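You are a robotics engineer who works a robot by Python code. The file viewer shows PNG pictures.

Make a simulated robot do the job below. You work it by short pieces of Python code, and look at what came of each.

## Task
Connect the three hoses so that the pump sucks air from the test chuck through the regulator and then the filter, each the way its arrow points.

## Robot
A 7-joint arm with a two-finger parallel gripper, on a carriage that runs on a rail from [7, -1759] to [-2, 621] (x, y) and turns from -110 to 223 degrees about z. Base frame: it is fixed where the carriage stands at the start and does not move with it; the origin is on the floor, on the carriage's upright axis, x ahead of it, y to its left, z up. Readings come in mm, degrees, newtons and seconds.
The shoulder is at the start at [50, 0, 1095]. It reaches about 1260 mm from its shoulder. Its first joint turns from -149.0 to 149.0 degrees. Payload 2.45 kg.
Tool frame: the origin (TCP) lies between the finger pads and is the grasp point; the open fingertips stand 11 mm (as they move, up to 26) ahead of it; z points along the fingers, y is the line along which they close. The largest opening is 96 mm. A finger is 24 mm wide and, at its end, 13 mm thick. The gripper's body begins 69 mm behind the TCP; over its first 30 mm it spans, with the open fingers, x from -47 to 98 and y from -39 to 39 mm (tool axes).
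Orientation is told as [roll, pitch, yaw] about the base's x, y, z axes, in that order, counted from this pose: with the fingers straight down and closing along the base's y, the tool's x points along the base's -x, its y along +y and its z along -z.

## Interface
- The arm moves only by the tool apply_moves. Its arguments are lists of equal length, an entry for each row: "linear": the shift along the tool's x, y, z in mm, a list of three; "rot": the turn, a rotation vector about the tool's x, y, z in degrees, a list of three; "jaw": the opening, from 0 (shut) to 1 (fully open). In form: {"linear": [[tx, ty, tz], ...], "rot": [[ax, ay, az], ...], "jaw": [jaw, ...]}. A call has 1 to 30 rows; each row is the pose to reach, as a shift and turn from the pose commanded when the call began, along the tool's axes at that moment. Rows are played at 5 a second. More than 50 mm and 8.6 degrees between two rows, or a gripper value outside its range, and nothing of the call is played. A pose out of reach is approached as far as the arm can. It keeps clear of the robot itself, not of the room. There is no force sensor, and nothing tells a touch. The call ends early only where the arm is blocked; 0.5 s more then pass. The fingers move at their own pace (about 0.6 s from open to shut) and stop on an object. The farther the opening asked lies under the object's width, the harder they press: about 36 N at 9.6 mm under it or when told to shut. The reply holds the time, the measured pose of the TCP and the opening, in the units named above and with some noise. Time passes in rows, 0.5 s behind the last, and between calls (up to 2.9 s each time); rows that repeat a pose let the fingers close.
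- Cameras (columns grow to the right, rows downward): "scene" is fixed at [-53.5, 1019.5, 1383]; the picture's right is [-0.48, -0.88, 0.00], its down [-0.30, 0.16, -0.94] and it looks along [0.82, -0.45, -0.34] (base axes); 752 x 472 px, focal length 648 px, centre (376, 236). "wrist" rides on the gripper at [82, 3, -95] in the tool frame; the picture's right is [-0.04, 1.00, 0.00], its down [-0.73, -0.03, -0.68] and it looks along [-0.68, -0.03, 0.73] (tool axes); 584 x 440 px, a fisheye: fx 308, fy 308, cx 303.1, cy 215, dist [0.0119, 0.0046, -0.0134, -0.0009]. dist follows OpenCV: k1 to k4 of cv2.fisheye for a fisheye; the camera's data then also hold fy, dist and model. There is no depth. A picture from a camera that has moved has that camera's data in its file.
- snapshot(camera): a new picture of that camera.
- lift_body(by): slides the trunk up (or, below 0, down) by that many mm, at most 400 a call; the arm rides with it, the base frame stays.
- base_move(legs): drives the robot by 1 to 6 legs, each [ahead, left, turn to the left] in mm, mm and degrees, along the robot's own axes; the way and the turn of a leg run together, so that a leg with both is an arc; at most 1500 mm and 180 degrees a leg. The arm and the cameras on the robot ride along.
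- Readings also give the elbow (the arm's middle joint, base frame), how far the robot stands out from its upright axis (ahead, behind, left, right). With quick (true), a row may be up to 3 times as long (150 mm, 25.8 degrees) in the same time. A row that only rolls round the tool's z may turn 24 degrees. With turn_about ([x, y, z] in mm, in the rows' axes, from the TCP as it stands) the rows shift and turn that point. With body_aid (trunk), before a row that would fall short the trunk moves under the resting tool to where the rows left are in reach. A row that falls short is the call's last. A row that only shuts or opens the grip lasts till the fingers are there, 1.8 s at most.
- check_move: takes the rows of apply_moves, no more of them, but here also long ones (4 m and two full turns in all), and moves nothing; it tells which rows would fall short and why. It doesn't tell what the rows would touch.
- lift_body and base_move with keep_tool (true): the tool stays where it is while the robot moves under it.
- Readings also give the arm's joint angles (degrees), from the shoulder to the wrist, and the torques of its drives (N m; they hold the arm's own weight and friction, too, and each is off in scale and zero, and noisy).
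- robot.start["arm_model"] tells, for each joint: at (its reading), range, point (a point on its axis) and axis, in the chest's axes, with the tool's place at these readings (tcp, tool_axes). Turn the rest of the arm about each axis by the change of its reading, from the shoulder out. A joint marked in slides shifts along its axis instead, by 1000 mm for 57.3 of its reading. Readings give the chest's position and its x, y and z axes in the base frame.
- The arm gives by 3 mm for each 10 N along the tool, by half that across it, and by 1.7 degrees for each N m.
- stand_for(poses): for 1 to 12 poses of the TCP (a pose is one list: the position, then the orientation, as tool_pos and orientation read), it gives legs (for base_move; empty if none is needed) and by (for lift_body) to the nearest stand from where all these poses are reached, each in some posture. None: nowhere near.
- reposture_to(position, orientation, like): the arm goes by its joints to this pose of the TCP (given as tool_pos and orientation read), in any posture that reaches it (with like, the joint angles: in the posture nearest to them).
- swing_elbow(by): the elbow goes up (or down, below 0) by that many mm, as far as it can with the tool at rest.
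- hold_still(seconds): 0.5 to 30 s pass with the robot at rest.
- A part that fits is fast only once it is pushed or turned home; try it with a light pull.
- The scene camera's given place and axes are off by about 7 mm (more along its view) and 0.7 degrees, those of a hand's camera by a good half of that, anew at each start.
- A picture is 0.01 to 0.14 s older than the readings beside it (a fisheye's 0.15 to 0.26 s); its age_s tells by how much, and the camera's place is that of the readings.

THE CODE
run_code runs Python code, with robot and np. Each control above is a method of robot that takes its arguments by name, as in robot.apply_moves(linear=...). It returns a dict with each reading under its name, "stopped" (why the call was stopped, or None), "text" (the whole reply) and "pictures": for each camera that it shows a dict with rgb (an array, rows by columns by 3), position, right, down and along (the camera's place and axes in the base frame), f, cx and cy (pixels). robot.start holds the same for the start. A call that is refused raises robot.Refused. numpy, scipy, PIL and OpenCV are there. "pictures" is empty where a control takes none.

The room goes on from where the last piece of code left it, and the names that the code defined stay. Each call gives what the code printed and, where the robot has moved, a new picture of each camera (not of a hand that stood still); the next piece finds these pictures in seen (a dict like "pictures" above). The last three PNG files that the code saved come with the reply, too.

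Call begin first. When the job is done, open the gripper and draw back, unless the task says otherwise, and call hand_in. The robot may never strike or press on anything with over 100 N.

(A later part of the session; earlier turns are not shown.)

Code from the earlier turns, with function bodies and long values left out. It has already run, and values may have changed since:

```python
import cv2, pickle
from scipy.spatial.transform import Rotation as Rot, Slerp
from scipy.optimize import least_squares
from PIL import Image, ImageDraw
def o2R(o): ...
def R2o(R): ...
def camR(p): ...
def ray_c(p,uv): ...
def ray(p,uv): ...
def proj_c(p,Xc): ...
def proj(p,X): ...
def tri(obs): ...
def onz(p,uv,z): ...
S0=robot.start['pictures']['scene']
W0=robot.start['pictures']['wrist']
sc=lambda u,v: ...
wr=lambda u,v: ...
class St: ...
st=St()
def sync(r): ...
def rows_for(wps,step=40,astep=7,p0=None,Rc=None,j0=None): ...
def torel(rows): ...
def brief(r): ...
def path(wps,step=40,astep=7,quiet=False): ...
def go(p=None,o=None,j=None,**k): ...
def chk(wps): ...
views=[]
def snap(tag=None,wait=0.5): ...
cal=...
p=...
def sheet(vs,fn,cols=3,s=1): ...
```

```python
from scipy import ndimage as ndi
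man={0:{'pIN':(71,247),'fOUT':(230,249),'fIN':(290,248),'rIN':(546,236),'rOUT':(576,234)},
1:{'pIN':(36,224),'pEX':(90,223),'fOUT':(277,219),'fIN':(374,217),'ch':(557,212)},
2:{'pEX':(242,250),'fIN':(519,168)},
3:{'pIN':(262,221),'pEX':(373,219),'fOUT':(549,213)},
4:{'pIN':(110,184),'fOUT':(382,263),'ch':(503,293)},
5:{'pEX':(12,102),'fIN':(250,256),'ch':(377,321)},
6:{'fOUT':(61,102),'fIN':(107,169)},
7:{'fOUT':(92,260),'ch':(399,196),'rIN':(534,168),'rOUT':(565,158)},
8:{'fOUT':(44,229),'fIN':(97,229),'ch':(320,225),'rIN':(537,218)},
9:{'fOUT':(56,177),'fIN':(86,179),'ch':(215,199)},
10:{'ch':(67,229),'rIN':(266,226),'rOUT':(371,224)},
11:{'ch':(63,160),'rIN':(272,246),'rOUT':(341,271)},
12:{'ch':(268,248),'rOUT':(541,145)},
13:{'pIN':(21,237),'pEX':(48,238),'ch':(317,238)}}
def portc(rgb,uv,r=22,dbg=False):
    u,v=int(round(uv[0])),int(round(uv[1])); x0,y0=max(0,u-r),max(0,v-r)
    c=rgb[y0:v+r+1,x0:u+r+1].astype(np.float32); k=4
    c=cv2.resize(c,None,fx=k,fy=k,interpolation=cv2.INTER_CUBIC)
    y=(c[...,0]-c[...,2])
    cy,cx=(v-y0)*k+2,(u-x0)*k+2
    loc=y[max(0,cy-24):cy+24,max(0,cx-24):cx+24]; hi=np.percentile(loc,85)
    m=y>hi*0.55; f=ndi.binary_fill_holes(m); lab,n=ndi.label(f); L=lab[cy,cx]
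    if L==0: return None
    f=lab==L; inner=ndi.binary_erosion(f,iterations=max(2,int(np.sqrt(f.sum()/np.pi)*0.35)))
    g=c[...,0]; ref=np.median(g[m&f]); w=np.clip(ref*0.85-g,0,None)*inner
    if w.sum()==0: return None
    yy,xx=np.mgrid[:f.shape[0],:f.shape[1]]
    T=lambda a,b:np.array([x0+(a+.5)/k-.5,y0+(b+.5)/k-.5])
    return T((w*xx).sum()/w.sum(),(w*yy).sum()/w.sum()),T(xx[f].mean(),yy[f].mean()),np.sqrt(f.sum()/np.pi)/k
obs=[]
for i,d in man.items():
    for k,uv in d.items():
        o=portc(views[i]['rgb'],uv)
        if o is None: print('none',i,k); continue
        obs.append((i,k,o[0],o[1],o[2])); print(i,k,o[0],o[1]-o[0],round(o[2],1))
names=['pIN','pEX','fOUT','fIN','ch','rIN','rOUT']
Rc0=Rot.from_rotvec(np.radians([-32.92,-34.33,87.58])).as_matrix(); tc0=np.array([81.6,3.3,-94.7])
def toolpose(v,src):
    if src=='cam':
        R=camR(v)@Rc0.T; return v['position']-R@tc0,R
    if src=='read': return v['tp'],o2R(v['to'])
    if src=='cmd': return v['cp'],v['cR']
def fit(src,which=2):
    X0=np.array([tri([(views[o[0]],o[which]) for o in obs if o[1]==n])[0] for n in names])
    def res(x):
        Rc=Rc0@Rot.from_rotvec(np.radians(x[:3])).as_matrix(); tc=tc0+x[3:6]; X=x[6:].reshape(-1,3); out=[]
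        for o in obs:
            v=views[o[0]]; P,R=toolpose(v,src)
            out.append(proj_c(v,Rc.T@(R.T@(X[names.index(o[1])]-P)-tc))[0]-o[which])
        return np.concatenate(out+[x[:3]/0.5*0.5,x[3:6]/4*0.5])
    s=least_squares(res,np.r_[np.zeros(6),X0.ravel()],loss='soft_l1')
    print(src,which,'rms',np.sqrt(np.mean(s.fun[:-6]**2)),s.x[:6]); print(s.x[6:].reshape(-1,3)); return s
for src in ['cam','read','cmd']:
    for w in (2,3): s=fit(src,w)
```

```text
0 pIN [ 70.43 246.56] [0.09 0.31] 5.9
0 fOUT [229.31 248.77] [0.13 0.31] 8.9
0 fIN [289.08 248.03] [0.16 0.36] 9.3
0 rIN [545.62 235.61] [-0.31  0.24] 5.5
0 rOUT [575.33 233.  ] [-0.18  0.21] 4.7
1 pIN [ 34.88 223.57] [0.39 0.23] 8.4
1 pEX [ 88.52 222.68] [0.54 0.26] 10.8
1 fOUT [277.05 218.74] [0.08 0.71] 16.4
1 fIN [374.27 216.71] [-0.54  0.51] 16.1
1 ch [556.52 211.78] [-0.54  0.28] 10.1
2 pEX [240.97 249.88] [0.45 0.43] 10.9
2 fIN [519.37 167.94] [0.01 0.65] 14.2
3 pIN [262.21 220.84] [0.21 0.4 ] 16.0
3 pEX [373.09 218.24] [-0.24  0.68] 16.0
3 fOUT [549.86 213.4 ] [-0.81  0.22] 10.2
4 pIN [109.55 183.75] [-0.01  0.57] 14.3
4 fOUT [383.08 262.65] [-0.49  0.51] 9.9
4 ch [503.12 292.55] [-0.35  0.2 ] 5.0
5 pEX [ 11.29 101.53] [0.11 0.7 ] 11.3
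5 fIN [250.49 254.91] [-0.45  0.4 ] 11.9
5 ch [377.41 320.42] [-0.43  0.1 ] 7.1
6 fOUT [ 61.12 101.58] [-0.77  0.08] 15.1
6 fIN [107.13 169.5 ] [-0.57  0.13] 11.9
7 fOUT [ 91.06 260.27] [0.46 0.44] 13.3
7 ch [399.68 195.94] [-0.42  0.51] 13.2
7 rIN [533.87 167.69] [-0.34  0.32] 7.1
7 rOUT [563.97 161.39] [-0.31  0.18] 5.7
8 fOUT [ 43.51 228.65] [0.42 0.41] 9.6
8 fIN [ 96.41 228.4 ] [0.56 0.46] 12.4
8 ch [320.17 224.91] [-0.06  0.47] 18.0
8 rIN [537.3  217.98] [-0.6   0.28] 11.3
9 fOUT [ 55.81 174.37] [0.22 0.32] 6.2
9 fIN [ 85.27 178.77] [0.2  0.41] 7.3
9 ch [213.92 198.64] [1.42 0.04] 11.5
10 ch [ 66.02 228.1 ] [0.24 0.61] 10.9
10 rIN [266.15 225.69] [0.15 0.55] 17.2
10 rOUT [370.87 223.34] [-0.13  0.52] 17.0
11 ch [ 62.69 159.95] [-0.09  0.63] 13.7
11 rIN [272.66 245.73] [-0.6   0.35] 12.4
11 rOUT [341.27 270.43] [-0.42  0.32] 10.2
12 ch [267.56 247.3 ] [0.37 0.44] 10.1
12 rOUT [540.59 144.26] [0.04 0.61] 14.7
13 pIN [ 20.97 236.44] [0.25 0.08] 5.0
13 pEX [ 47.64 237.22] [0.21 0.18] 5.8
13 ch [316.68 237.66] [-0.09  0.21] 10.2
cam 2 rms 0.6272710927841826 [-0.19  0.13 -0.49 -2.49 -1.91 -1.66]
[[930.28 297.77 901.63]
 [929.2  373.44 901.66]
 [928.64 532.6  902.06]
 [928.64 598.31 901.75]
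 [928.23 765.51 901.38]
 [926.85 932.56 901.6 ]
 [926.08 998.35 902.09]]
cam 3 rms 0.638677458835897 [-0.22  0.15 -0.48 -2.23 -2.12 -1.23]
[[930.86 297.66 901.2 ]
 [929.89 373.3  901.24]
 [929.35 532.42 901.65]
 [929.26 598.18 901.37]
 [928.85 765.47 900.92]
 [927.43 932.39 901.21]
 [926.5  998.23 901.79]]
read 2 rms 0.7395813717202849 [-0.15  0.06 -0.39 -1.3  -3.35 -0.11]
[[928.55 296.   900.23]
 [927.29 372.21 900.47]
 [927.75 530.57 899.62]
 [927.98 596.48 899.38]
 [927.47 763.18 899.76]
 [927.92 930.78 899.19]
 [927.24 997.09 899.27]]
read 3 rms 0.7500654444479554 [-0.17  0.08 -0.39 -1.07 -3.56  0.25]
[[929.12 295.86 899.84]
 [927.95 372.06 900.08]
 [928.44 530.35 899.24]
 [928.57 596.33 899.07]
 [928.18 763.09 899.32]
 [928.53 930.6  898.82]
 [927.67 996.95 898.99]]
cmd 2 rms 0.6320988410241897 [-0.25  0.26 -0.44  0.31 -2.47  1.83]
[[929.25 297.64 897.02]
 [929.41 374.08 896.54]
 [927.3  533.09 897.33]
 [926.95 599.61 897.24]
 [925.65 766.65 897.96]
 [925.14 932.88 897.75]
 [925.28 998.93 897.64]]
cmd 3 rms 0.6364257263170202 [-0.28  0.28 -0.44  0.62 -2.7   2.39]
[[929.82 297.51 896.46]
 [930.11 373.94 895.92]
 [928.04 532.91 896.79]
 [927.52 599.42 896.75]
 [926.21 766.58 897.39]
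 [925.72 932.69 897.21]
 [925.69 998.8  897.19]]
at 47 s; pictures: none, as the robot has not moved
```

```python
tp_old=toolpose
def toolpose(v,src):
    if isinstance(src,str): return tp_old(v,src)
    L=[tp_old(v,s) for s in ('cam','read','cmd')]
    P=sum(w*l[0] for w,l in zip(src[0],L)); Rr=L[0][1]
    rv=sum(w*Rot.from_matrix(Rr.T@l[1]).as_rotvec() for w,l in zip(src[1],L))
    return P,Rr@Rot.from_rotvec(rv).as_matrix()
import io,contextlib
obs=[o for o in obs if not (o[0]==9 and o[1]=='ch')]
def fq(src):
    with contextlib.redirect_stdout(io.StringIO()): s=fit(src,2)
    return np.sqrt(np.mean(s.fun[:-6]**2)),s
for wp in [(1,0,0),(.5,.5,0),(.5,0,.5),(0,.5,.5),(1/3,1/3,1/3)]:
    for wr_ in [(1,0,0),(.5,.5,0),(1/3,1/3,1/3),(0,0,1)]:
        e,s=fq((wp,wr_)); print(np.round(wp,2),np.round(wr_,2),round(e,3),s.x[:6],s.x[6:].reshape(-1,3).mean(0))
```

```text
[1 0 0] [1 0 0] 0.633 [-0.18  0.13 -0.49 -2.47 -1.92 -1.56] [928.28 642.64 901.64]
[1 0 0] [0.5 0.5 0. ] 0.592 [-0.17  0.13 -0.5  -2.54 -1.89 -1.57] [928.33 642.68 901.63]
[1 0 0] [0.33 0.33 0.33] 0.554 [-0.24  0.13 -0.5  -2.11 -1.84 -0.99] [928.25 642.68 901.15]
[1 0 0] [0 0 1] 0.551 [-0.39  0.14 -0.49 -1.21 -1.79  0.3 ] [928.1  642.65 900.09]
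[0.5 0.5 0. ] [1 0 0] 0.435 [-0.19  0.08 -0.42 -1.83 -2.42 -1.04] [927.94 641.92 900.9 ]
[0.5 0.5 0. ] [0.5 0.5 0. ] 0.423 [-0.16  0.08 -0.43 -1.98 -2.46 -1.13] [928.02 641.88 900.93]
[0.5 0.5 0. ] [0.33 0.33 0.33] 0.435 [-0.24  0.08 -0.43 -1.54 -2.44 -0.51] [927.95 641.85 900.43]
[0.5 0.5 0. ] [0 0 1] 0.545 [-0.39  0.09 -0.43 -0.66 -2.42  0.8 ] [927.8  641.78 899.34]
[0.5 0.  0.5] [1 0 0] 0.419 [-0.13  0.19 -0.46 -1.55 -2.16 -0.65] [927.7  643.07 900.11]
[0.5 0.  0.5] [0.5 0.5 0. ] 0.385 [-0.1   0.19 -0.47 -1.69 -2.17 -0.71] [927.78 643.04 900.11]
[0.5 0.  0.5] [0.33 0.33 0.33] 0.36 [-0.18  0.19 -0.47 -1.26 -2.15 -0.04] [927.71 643.   899.58]
[0.5 0.  0.5] [0 0 1] 0.423 [-0.33  0.2  -0.47 -0.36 -2.14  1.38] [927.55 642.94 898.42]
[0.  0.5 0.5] [1 0 0] 0.436 [-0.11  0.17 -0.41 -0.99 -2.92  0.15] [927.41 642.24 899.09]
[0.  0.5 0.5] [0.5 0.5 0. ] 0.448 [-0.09  0.17 -0.42 -1.14 -2.9  -0.01] [927.49 642.23 899.19]
[0.  0.5 0.5] [0.33 0.33 0.33] 0.487 [-0.17  0.17 -0.42 -0.68 -2.84  0.65] [927.4  642.23 898.66]
[0.  0.5 0.5] [0 0 1] 0.634 [-0.33  0.17 -0.42  0.31 -2.7   1.99] [927.2  642.28 897.57]
[0.33 0.33 0.33] [1 0 0] 0.348 [-0.14  0.15 -0.43 -1.5  -2.5  -0.57] [927.7  642.39 900.09]
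[0.33 0.33 0.33] [0.5 0.5 0. ] 0.334 [-0.11  0.15 -0.44 -1.65 -2.52 -0.66] [927.79 642.36 900.11]
[0.33 0.33 0.33] [0.33 0.33 0.33] 0.348 [-0.19  0.14 -0.44 -1.2  -2.49  0.01] [927.71 642.33 899.57]
[0.33 0.33 0.33] [0 0 1] 0.476 [-0.35  0.15 -0.44 -0.27 -2.47  1.42] [927.54 642.29 898.42]
at 47 s; pictures: none, as the robot has not moved
```

```python
n0=len(views)
for P,o,j in [([850,610,930],[0,10,0],1),([810,600,930],[0,10,0],1),([760,560,930],[0,10,-30],1),([810,640,920],[0,5,90],1),([810,590,900],[0,-15,90],1),([810,680,920],[0,-15,90],0.18)]:
    go(P,o,j,quiet=True); p=snap('plug')
go(None,None,0); p=snap('shut',1.0); print(p['w'],views[-2]['w'])
sheet(views[n0:n0+4],'a.png',2,1.5); sheet(views[n0+4:],'b.png',2,1.5)
```

```text
t 60.7 pos [810.4, 677.4, 920.0] ori [-0.1, -14.7, 90.1] w 0.0 err [ 0.4 -2.6  0. ] q [-11.3, 92.6, 9.1, 9.1, 14.4, -89.5, -78.4] stop None
0.0 17.0
at 62 s; pictures: scene, wrist, a.png, b.png
```

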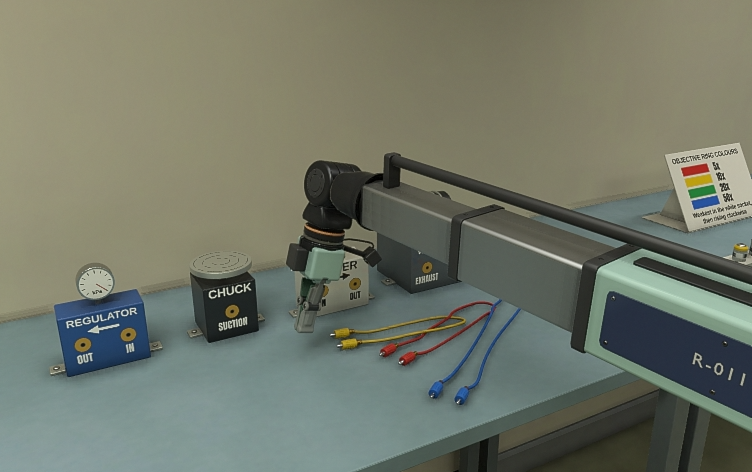

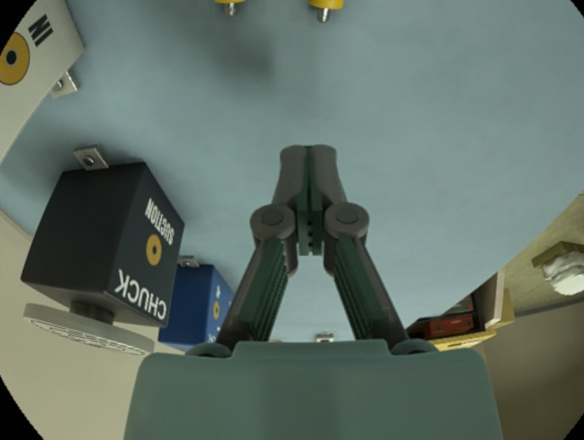

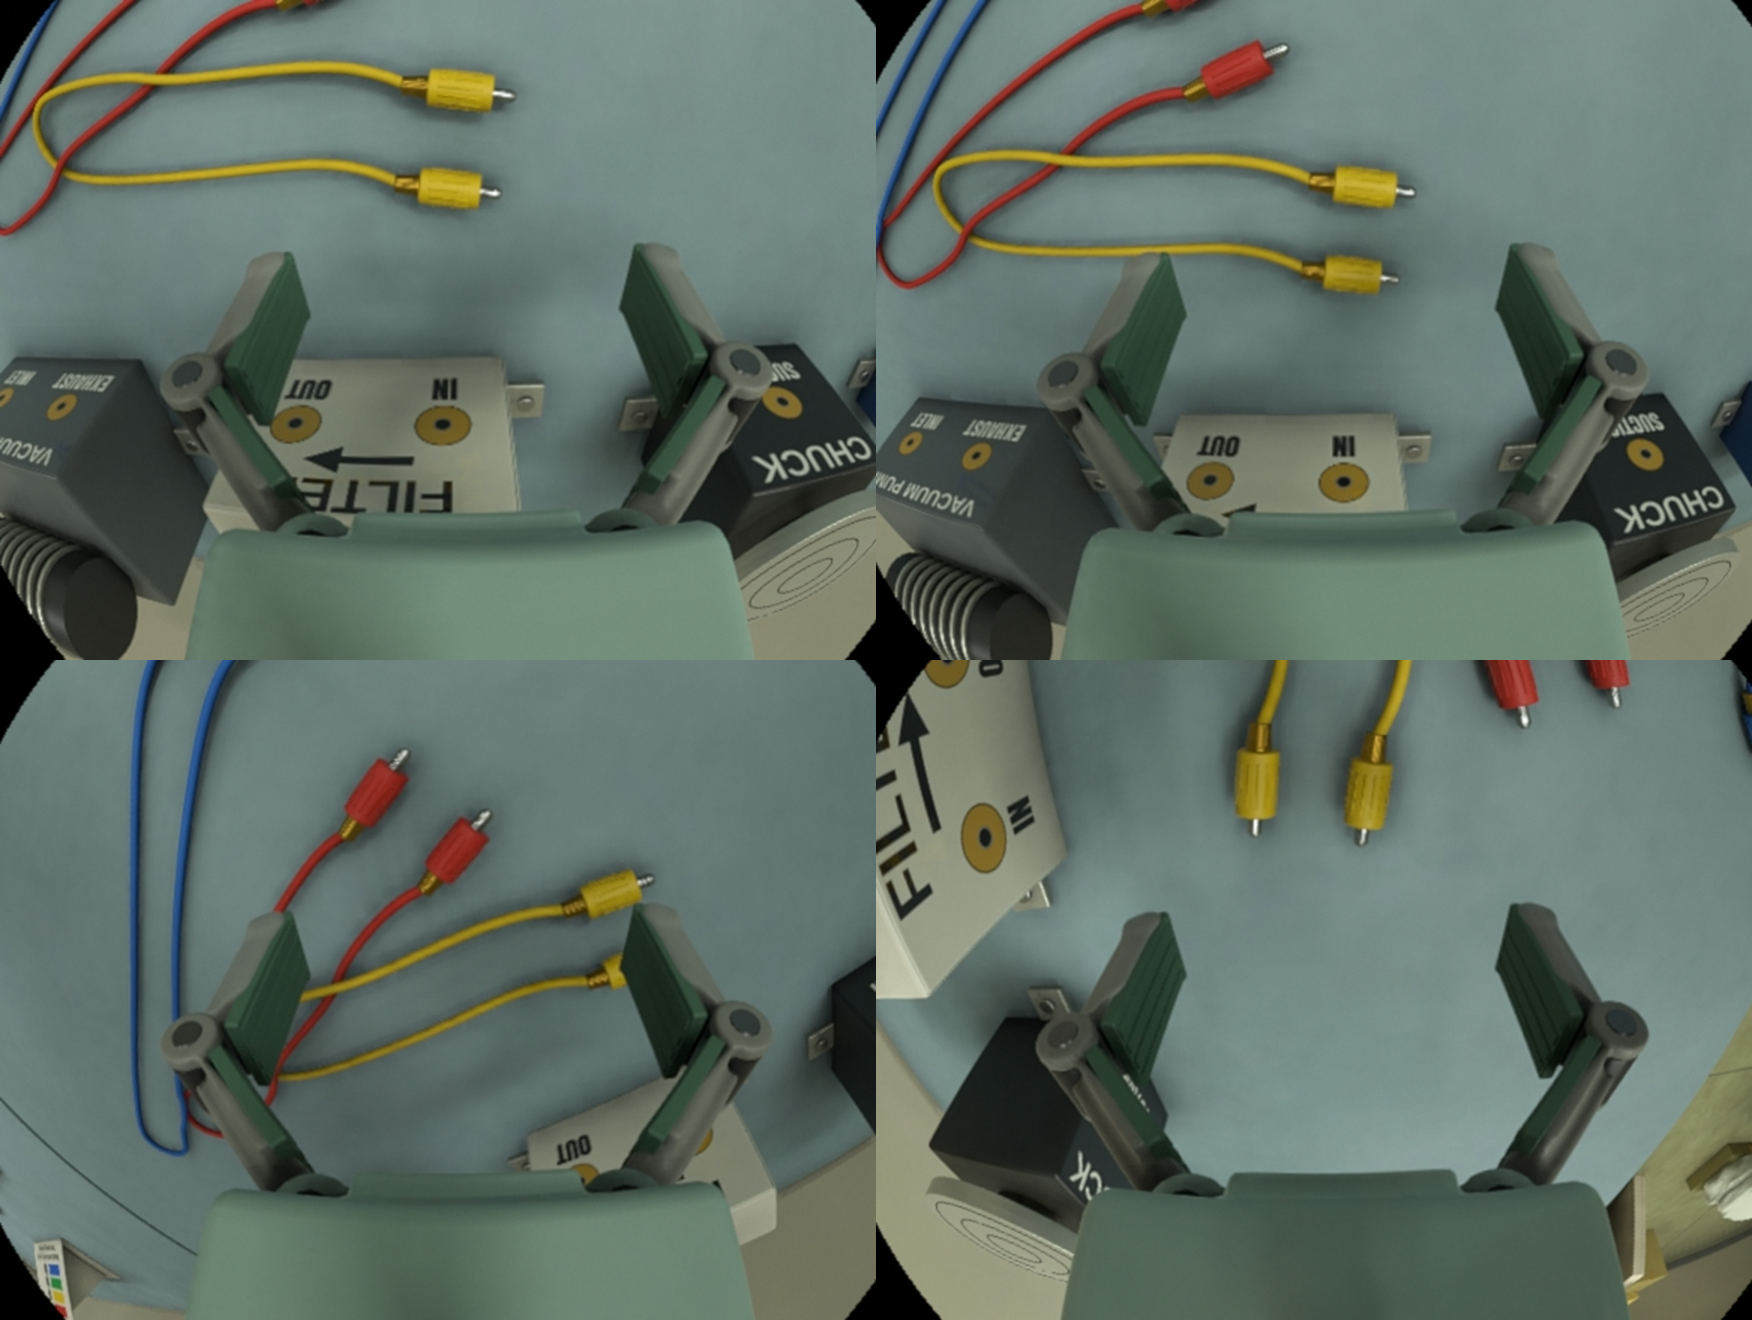

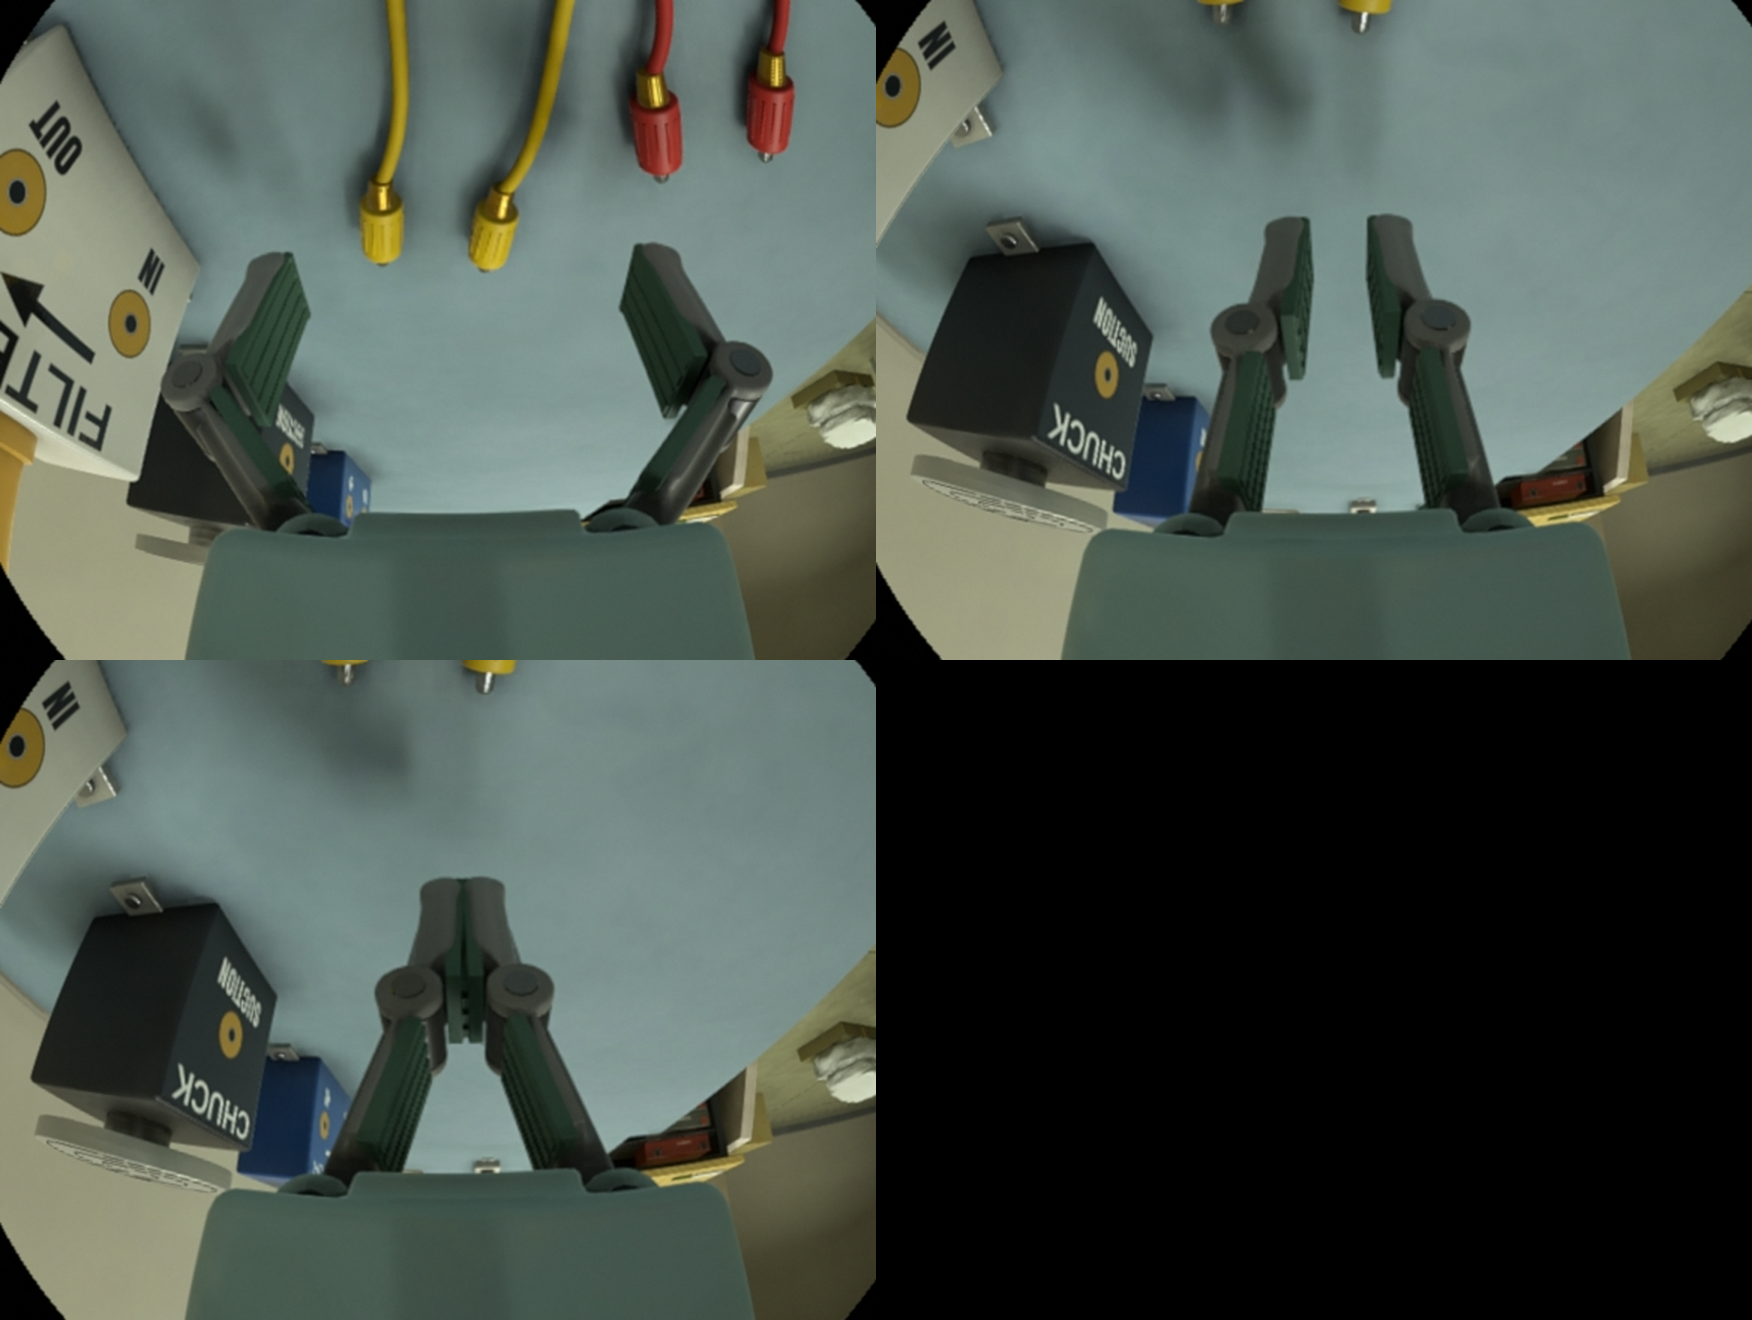

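```python
SRC=((1/3,1/3,1/3),(.4,.4,.2))
e,s=fq(SRC); Rc=Rc0@Rot.from_rotvec(np.radians(s.x[:3])).as_matrix(); tc=tc0+s.x[3:6]; PORT=dict(zip(names,s.x[6:].reshape(-1,3)))
print(e,tc,PORT)
def C(v):
    P,R=toolpose(v,SRC); q=dict(v); q['position']=P+R@tc; M=R@Rc; q['right'],q['down'],q['along']=M.T; q['P']=P; q['R']=R; return q
def CT(v=None):
    q=dict(views[0] if v is None else v); q['position']=tc.copy(); q['right'],q['down'],q['along']=Rc.T; return q
# scene calibration
sp={'rOUT':(158,524),'rIN':(295,494),'ch':(606,424),'fIN':(877,363),'fOUT':(975,341),'pEX':(1191,292),'pIN':(1287,271)}
so=[(PORT[k],portc(S0['rgb'],sc(*uv),12)[0]) for k,uv in sp.items()]
def plugc(v,uv,col,r=40):
    pass
def Smod(x):
    q=dict(S0); M=camR(S0)@Rot.from_rotvec(np.radians(x[:3])).as_matrix(); q['right'],q['down'],q['along']=M.T; q['position']=S0['position']+x[3:]; return q
s2=least_squares(lambda x:np.concatenate([proj(Smod(x),X)[0]-uv for X,uv in so]+[x[:3]/0.7*0.3,x[3:]/7*0.3]),np.zeros(6)); print(s2.x,s2.fun[:-6]); SC=Smod(s2.x)
def zoom(rgb,box,k=4,pts=(),lines=(),grid=0):
    im=Image.fromarray(rgb).crop(box).resize(((box[2]-box[0])*k,(box[3]-box[1])*k),Image.BICUBIC); d=ImageDraw.Draw(im)
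    f=lambda p:((p[0]-box[0]+.5)*k,(p[1]-box[1]+.5)*k)
    if grid:
        for u in range((box[0]//grid+1)*grid,box[2],grid): x=f((u,0))[0]; d.line([x,0,x,8],fill='white'); d.text((x+2,8),str(u),fill='white')
        for u in range((box[1]//grid+1)*grid,box[3],grid): y=f((0,u))[1]; d.line([0,y,8,y],fill='white'); d.text((10,y-5),str(u),fill='white')
    for p in pts: x,y=f(p); d.line([x-4,y,x+4,y],fill='magenta'); d.line([x,y-4,x,y+4],fill='magenta')
    for L in lines: d.line([f(p) for p in L],fill='cyan')
    return im
P,R=toolpose(views[-1],SRC)
L=[proj(SC,P+np.array([[x,0,0],[x,0,-220]])@R.T) for x in (-100,-50,0,50,100)]+[proj(SC,P+np.array([[-100,0,z],[100,0,z]])@R.T) for z in (26,0,-69,-100,-150,-200)]
zoom(seen['scene']['rgb'],(240,140,440,360),5,lines=L,grid=20).save('a.png')
zoom(views[14]['rgb'],(250,30,360,160),8,grid=10).save('b.png')
# finger pad corners, tool frame, assuming y=+-w/2
ct=CT()
def ony(p,uv,y):
    o,d=ray(p,uv); return o+d*(y-o[1])/d[1]
for uv,y in [((291,253),-48),((310,315),-48),((637,244),48),((620,305),48),((266,425),-48),((667,417),48)]:
    print(ony(ct,np.array(uv)/1.5-1/6,y))
print(proj(ct,[[12,0,26],[-12,0,26],[0,0,0],[0,0,18]]))
```

```text
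0.33713567844240555 [ 80.22   0.8  -94.96] {'pIN': array([929.49, 297.18, 899.77]), 'pEX': array([928.7 , 373.28, 899.75]), 'fOUT': array([927.96, 532.18, 899.84]), 'fIN': array([927.96, 598.21, 899.65]), 'ch': array([927.17, 765.19, 899.86]), 'rIN': array([926.68, 932.15, 899.74]), 'rOUT': array([926.23, 998.2 , 899.93])}
[ 0.28 -0.17  0.23 -3.77  2.5   4.07] [-0.04 -0.03 -0.01  0.02 -0.01 -0.    0.02  0.03  0.07 -0.    0.03  0.04 -0.05 -0.06]
[ 11.91 -48.     8.79]
[-11.72 -48.     8.93]
[13.5  48.    6.85]
[-9.76 48.    8.2 ]
[ -7.01 -48.   -35.97]
[ -6.19  48.   -36.4 ]
[[307.44 142.32]
 [308.64 184.81]
 [308.64 200.24]
 [308.24 174.38]]
at 62 s; pictures: a.png, b.png
```

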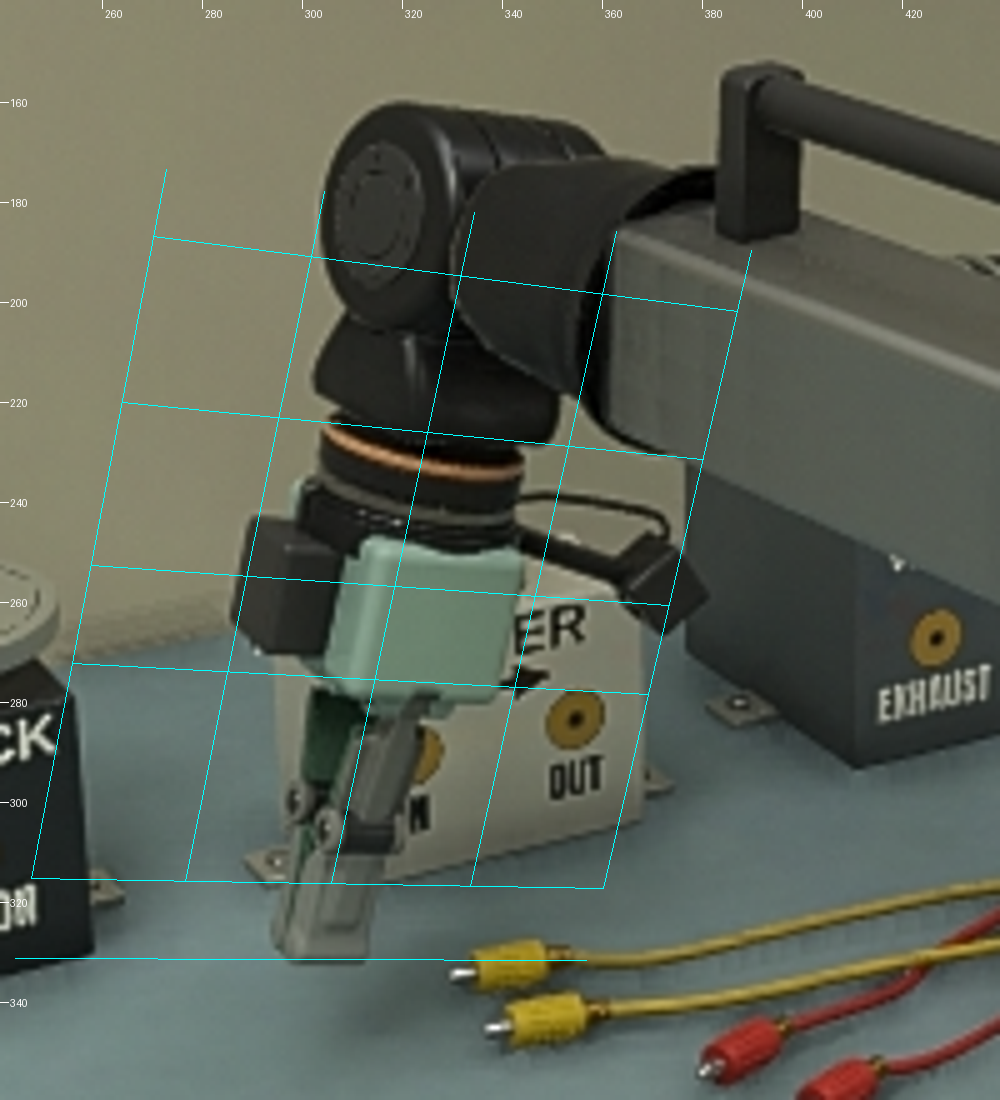

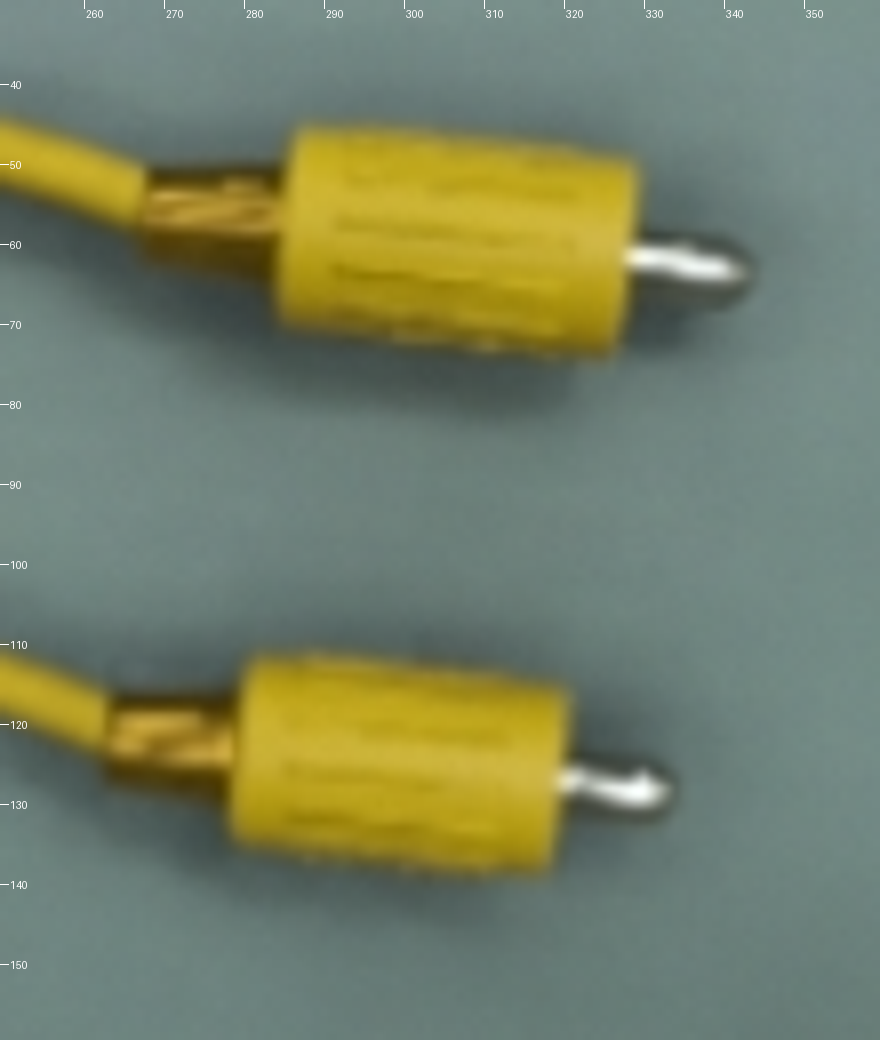

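```python
def score(rgb,col):
    f=rgb.astype(np.float32); R,G,B=f[...,0],f[...,1],f[...,2]
    return {'y':np.minimum(R,G)-B,'r':R-G,'b':B-(R+G)/2,'brass':R-B}[col]
def axis_of(yaw,pit):
    y,p=np.radians([yaw,pit]); return np.array([np.cos(y)*np.cos(p),np.sin(y)*np.cos(p),np.sin(p)])
def basis(a):
    u=np.cross(a,[0,0,1.]) if abs(a[2])<0.95 else np.cross(a,[0,1.,0]); u/=np.linalg.norm(u); return u,np.cross(u,a)
def circ(c,a,r,n=48):
    u,w=basis(a); t=np.linspace(0,2*np.pi,n,endpoint=False); return c+r*(np.outer(np.cos(t),u)+np.outer(np.sin(t),w))
def sil(cam,c,a,r,L,n=72):
    # silhouette samples as (s along axis in -0.5..0.5, radial unit vector angle)
    u,w=basis(a); d=cam['position']-c; dp=d-(d@a)*a; D=np.linalg.norm(dp); t0=np.arctan2(dp@w,dp@u); dt=np.arccos(min(1,r/D)); out=[]
    for sg in (1,-1):
        for s_ in np.linspace(-.42,.42,14): out.append((s_,t0+sg*dt,0))
    for e in (.5,-.5):
        facing=((cam['position']-(c+a*e*L))@a)*e>0
        ts=np.linspace(t0+dt,t0+2*np.pi-dt,20) if facing else np.linspace(t0-dt,t0+dt,20)
        for t in ts[1:-1]: out.append((e,t,1))
    return np.array(out)
def silX(S,c,a,r,L):
    u,w=basis(a); return c+np.outer(S[:,0]*L,a)+r*(np.outer(np.cos(S[:,1]),u)+np.outer(np.sin(S[:,1]),w))
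def hullmask(cam,X,shape,dil=0):
    m=np.zeros(shape[:2],np.uint8); cv2.fillConvexPoly(m,cv2.convexHull(np.round(proj(cam,X)*16).astype(np.int32)),1,shift=4)
    return ndi.binary_dilation(m,iterations=dil) if dil else m>0
PL=dict(r=8.,L=26.,tipL=10.,tipr=2.6,bL=11.,br=4.2)
def edges(cam,col,c,a,r,L,rng=4,thr=25):
    S=sil(cam,c,a,r,L); X=silX(S,c,a,r,L); uv=proj(cam,X)
    S2=S.copy(); S2[:,0]+=0.01*(S[:,2]==0); S2[:,1]+=0.01*(S[:,2]==1)
    t=proj(cam,silX(S2,c,a,r,L))-uv; t/=np.linalg.norm(t,axis=1)[:,None]; n=np.stack([t[:,1],-t[:,0]],1)
    n*=np.sign(((uv-proj(cam,c))*n).sum(1))[:,None]
    sc_=score(cam['rgb'],col); H,W=sc_.shape
    ex=hullmask(cam,np.r_[circ(c-a*L/2,a,PL['br']),circ(c-a*(L/2+PL['bL']+6),a,PL['br'])],sc_.shape,2)
    if (cam['position']-c)@a>-L/2-25: ex|=hullmask(cam,np.r_[circ(c+a*L/2,a,PL['tipr']),circ(c+a*(L/2+PL['tipL']),a,PL['tipr'])],sc_.shape,2)
    ts=np.arange(-rng-2,rng+2.01,0.25); keep=[];tg=[]
    for i in range(len(S)):
        if not(4<uv[i,0]<W-5 and 4<uv[i,1]<H-5) or ex[int(round(uv[i,1])),int(round(uv[i,0]))]: continue
        q=uv[i]+ts[:,None]*n[i]; pr=ndi.map_coordinates(sc_,[q[:,1],q[:,0]],order=1,mode='nearest')
        g=-ndi.gaussian_filter1d(pr,2.5,order=1); k=8+np.argmax(g[8:-8])
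        hi=pr[k-8]; lo=pr[k+8]
        if hi-lo<thr: continue
        ww=np.clip(g[k-7:k+8],0,None)**2
        keep.append(i); tg.append(uv[i]+n[i]*(ww@ts[k-7:k+8])/ww.sum())
    return S[keep],np.array(tg).reshape(-1,2),n[keep]
def fitplug(cams,col,c,yaw,pit=0,free='xyzwp',dims=False,its=(8,5,3,2,2),prior=None,verbose=True):
    x=np.r_[c,yaw,pit,PL['r'],PL['L']].astype(float); idx=[i for i,ch in enumerate('xyzwp') if ch in free]+([5,6] if dims else [])
    for rng in its:
        E=[edges(cam,col,x[:3],axis_of(x[3],x[4]),x[5],x[6],rng) for cam in cams]
        def res(z):
            y=x.copy(); y[idx]=z; a=axis_of(y[3],y[4])
            o=[((proj(cam,silX(S,y[:3],a,y[5],y[6]))-tg)*n).sum(1) for cam,(S,tg,n) in zip(cams,E) if len(S)]
            if prior is not None: o.append(prior(y))
            return np.concatenate(o)
        s=least_squares(res,x[idx],loss='soft_l1',f_scale=0.5); x[idx]=s.x
    if verbose: print(col,x,'n',[len(e[0]) for e in E],'rms %.2f'%np.sqrt(np.mean(s.fun**2)))
    st.E=E
    return x
def plug_lines(cam,x):
    c=x[:3];a=axis_of(x[3],x[4]);r,L=x[5],x[6]
    cl=lambda X:np.r_[X,X[:1]]
    return [proj(cam,cl(circ(c+a*L/2,a,r))),proj(cam,cl(circ(c-a*L/2,a,r))),proj(cam,np.array([c-a*(L/2+PL['bL']),c+a*(L/2+PL['tipL'])]))]
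def showplug(cams,x,fn,half=45,k=5,extra=None):
    ims=[]
    for i,cam in enumerate(cams):
        u,v=np.round(proj(cam,x[:3])[0]).astype(int)
        ims.append(zoom(cam['rgb'],(u-half,v-half,u+half,v+half),k,lines=plug_lines(cam,x)+(extra(cam) if extra else [])))
    cols=min(3,len(ims)); w=ims[0].width; im=Image.new('RGB',(w*cols,w*((len(ims)+cols-1)//cols)))
    for i,m in enumerate(ims): im.paste(m,((i%cols)*w,(i//cols)*w))
    im.save(fn)
V=[C(v) for v in views]
c2,_=tri([(V[14],(306,60)),(V[15],(326,125)),(V[17],(329,89)),(V[18],(329,158))]); print(c2,_)
c1,_=tri([(V[14],(299,125)),(V[15],(318,183)),(V[17],(254,83)),(V[18],(255,152))]); print(c1,_)
cams=[V[i] for i in (7,14,15,16,17,18)]
y2=fitplug(cams,'y',c2,88,dims=True); showplug(cams,y2,'a.png')
cams=[V[i] for i in (1,7,14,15,17,18)]
y1=fitplug(cams,'y',c1,88,dims=True)
c,_=tri([(V[15],(239,46)),(V[16],(304,126)),(V[18],(437,89))]); print(c,_)
cams=[V[i] for i in (0,5,15,16,18,6)]
r1=fitplug(cams,'r',c,115,dims=True); showplug(cams,r1,'b.png')
c,_=tri([(V[0],(215,32)),(V[16],(251,88)),(V[18],(514,77))]); print(c,_)
r2=fitplug([V[i] for i in (0,16,18,6)],'r',c,115,dims=True)
```

```text
[799.41 609.19 859.55] [array([ 0.5, -1.3]), array([-0.8, -0. ]), array([-1.3,  0. ]), array([-0.2,  0.3])]
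[838.85 604.12 858.39] [array([ 1. , -0.7]), array([-0.6,  0. ]), array([-0.6, -0.6]), array([-0.1,  0.3])]
y [799.68 609.16 857.86  82.08  -1.46   7.42  23.06] n [48, 47, 47, 45, 54, 54] rms 0.61
y [839.14 603.73 857.95  81.2   -2.31   7.48  22.95] n [54, 48, 47, 45, 54, 54] rms 0.49
[750.48 562.26 858.49] [array([0.9, 0.8]), array([-0.2,  0.2]), array([ 1.1, -0.4])]
r [750.41 562.23 858.25 110.1    0.74   7.32  22.22] n [42, 53, 46, 48, 53, 54] rms 0.46
[713.81 548.71 860.22] [array([1. , 0.2]), array([-1.1,  0.5]), array([ 0.3, -0.2])]
r [713.71 548.49 858.4  110.06   0.3    7.35  22.45] n [45, 48, 52, 54] rms 0.39
at 62 s; pictures: a.png, b.png
```

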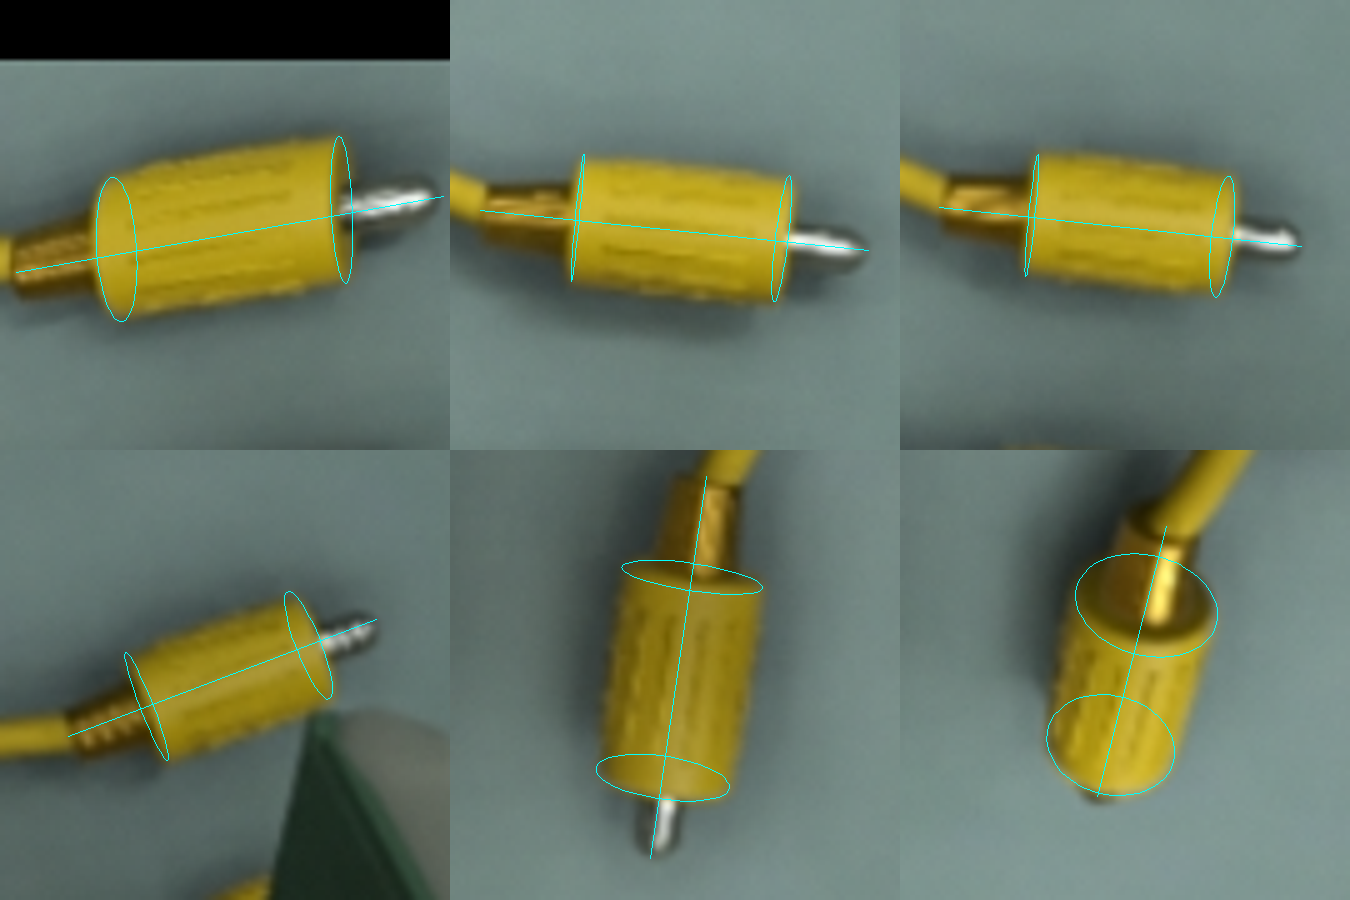

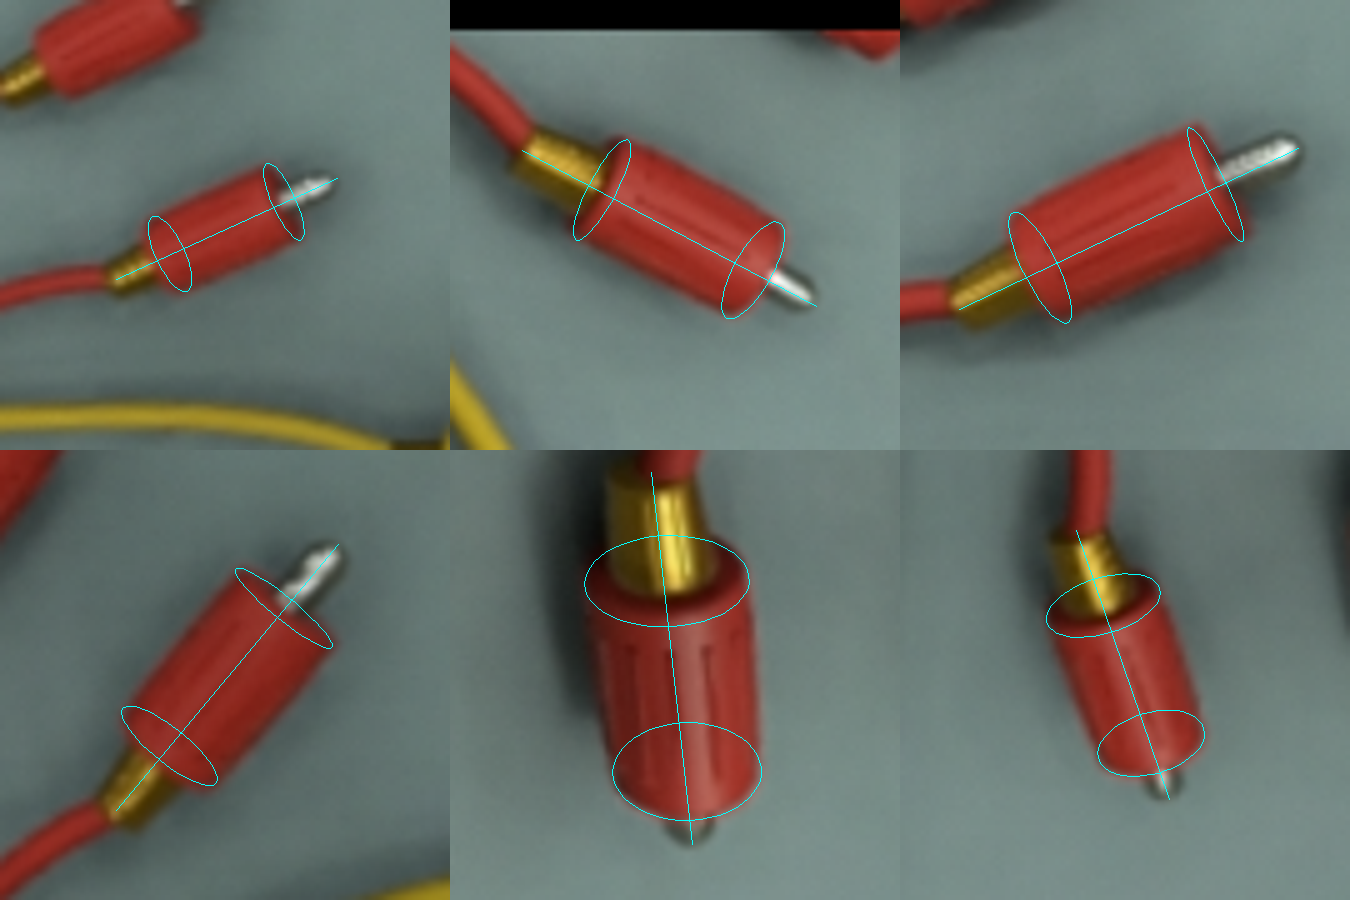

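```python
PL.update(r=7.4,L=22.8,tipL=10.,tipr=2.6,bL=11.,br=4.2)
def topmap(cam,z=854,xr=(540,960),yr=(200,1060),k=1.6,grid=50):
    xs=np.arange(xr[1],xr[0],-1/k); ys=np.arange(yr[1],yr[0],-1/k); XX,YY=np.meshgrid(xs,ys,indexing='ij')
    uv=proj(cam,np.stack([XX.ravel(),YY.ravel(),np.full(XX.size,z)],1)).reshape(*XX.shape,2).astype(np.float32)
    im=Image.fromarray(cv2.remap(cam['rgb'],uv[...,0],uv[...,1],cv2.INTER_CUBIC)); d=ImageDraw.Draw(im)
    for x in range(-(-xr[0]//grid)*grid,xr[1],grid):
        d.text((2,(xr[1]-x)*k-5),str(x),fill='white')
        for y in range(-(-yr[0]//grid)*grid,yr[1],grid):
            a,b=(yr[1]-y)*k,(xr[1]-x)*k; d.line([a-2,b,a+2,b],fill='white'); d.line([a,b-2,a,b+2],fill='white')
    for y in range(-(-yr[0]//grid)*grid,yr[1],grid): d.text(((yr[1]-y)*k-8,2),str(y),fill='white')
    return im
topmap(SC,yr=(150,700),k=2.5).save('a.png')
ln=lambda cam,P:np.linalg.norm(np.diff([onz(cam,sc(*p),853.5) for p in P],axis=0),axis=1).sum()
print('yellow',ln(SC,[(975,485),(1020,484),(1100,467),(1180,448),(1230,440),(1280,441),(1305,452),(1290,465),(1220,477),(1150,495),(1060,510),(997,516)]))
print('red',ln(SC,[(1103,526),(1170,500),(1210,472),(1260,440),(1280,415),(1330,399),(1370,396),(1395,408),(1375,432),(1320,465),(1260,507),(1200,541),(1163,549)]))
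print('blue',ln(SC,[(1238,634),(1275,603),(1320,545),(1360,470),(1390,410),(1420,380),(1450,375),(1478,383),(1478,403),(1440,455),(1385,520),(1360,570),(1345,630),(1320,652)]))
# device tops
print('gauge centre',tri([(SC,sc(196,338)),(V[12],(541,296)),(V[13],(484,307))]))
print('reg top corners',tri([(SC,sc(79,445)),(V[10],(423,298))]),tri([(SC,sc(339,396)),(V[10],(218,302))]))
print('reg bottom corners',tri([(SC,sc(113,619)),(V[10],(400,163))]),tri([(SC,sc(361,561)),(V[10],(233,166))]))
print('chuck disc centre',tri([(SC,sc(573,277)),(C(views[0]) if 0 else W0,wr(745,742))]))
print('chuck top corners',tri([(SC,sc(520,355)),(V[8],(399,301))]),tri([(SC,sc(675,334)),(V[8],(248,303))]))
print('chuck bottom corners',tri([(SC,sc(536,517)),(V[8],(381,163))]),tri([(SC,sc(686,482)),(V[8],(257,165))]))
print('filter top corners',tri([(SC,sc(831,297)),(V[1],(422,284))]),tri([(SC,sc(1013,255)),(V[1],(232,288))]))
print('filter bottom corners',tri([(SC,sc(836,444)),(V[1],(403,162))]),tri([(SC,sc(1016,402)),(V[1],(243,165))]))
print('pump top corners',tri([(SC,sc(1146,232)),(V[3],(432,285))]),tri([(SC,sc(1331,193)),(V[3],(206,290))]))
print('pump bottom corners',tri([(SC,sc(1145,370)),(V[3],(411,163))]),tri([(SC,sc(1327,325)),(V[3],(222,167))]))
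```

```text
yellow 415.0367586192449
red 505.28879651182854
blue 717.6174602129257
gauge centre (array([948.74, 965.49, 987.35]), [array([0. , 0.1]), array([ 0.4, -0.4]), array([-0.3,  0.2])])
reg top corners (array([ 932.94, 1027.45,  948.47]), [array([-0.4,  0.4]), array([-1. ,  0.7])]) (array([934.26, 902.87, 946.88]), [array([-0.1, -0.3]), array([ 0.1, -0.8])])
reg bottom corners (array([ 930.42, 1026.63,  850.23]), [array([-0.1,  0.4]), array([-0.2,  0.7])]) (array([935.96, 902.95, 846.08]), [array([0.2, 0.4]), array([0.3, 0.9])])
chuck disc centre (array([971.92, 765.3 , 972.69]), [array([-0.2,  0.3]), array([-0.1,  0.2])])
chuck top corners (array([927.84, 809.2 , 950.7 ]), [array([-0.3,  0.6]), array([-1. ,  1.5])]) (array([918.59, 724.1 , 950.  ]), [array([ 0.1, -0.3]), array([ 0.4, -0.8])])
chuck bottom corners (array([925.94, 809.71, 853.33]), [array([-0.1,  0.1]), array([-0.3,  0.1])]) (array([931.86, 720.6 , 849.02]), [array([-0.2,  0.3]), array([-0.6,  0.6])])
filter top corners (array([929.3 , 625.73, 948.  ]), [array([-0.1, -0. ]), array([-0.2, -0.1])]) (array([939.37, 500.66, 945.86]), [array([-0.6,  0.6]), array([-1.9,  1.3])])
filter bottom corners (array([928.13, 627.25, 852.91]), [array([-0.1, -0. ]), array([-0.3, -0.1])]) (array([932.  , 502.86, 850.03]), [array([-0.4, -0. ]), array([-0.8, -0.2])])
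pump top corners (array([929.64, 408.67, 948.53]), [array([-0.1, -0. ]), array([-0.1, -0.1])]) (array([933.44, 260.57, 947.83]), [array([-0.2,  0. ]), array([-0.4, -0. ])])
pump bottom corners (array([927.78, 409.19, 853.08]), [array([-0.1, -0.1]), array([-0.2, -0.3])]) (array([927.6 , 262.93, 853.79]), [array([-0.1,  0.1]), array([-0.3,  0.1])])
at 62 s; pictures: a.png
```

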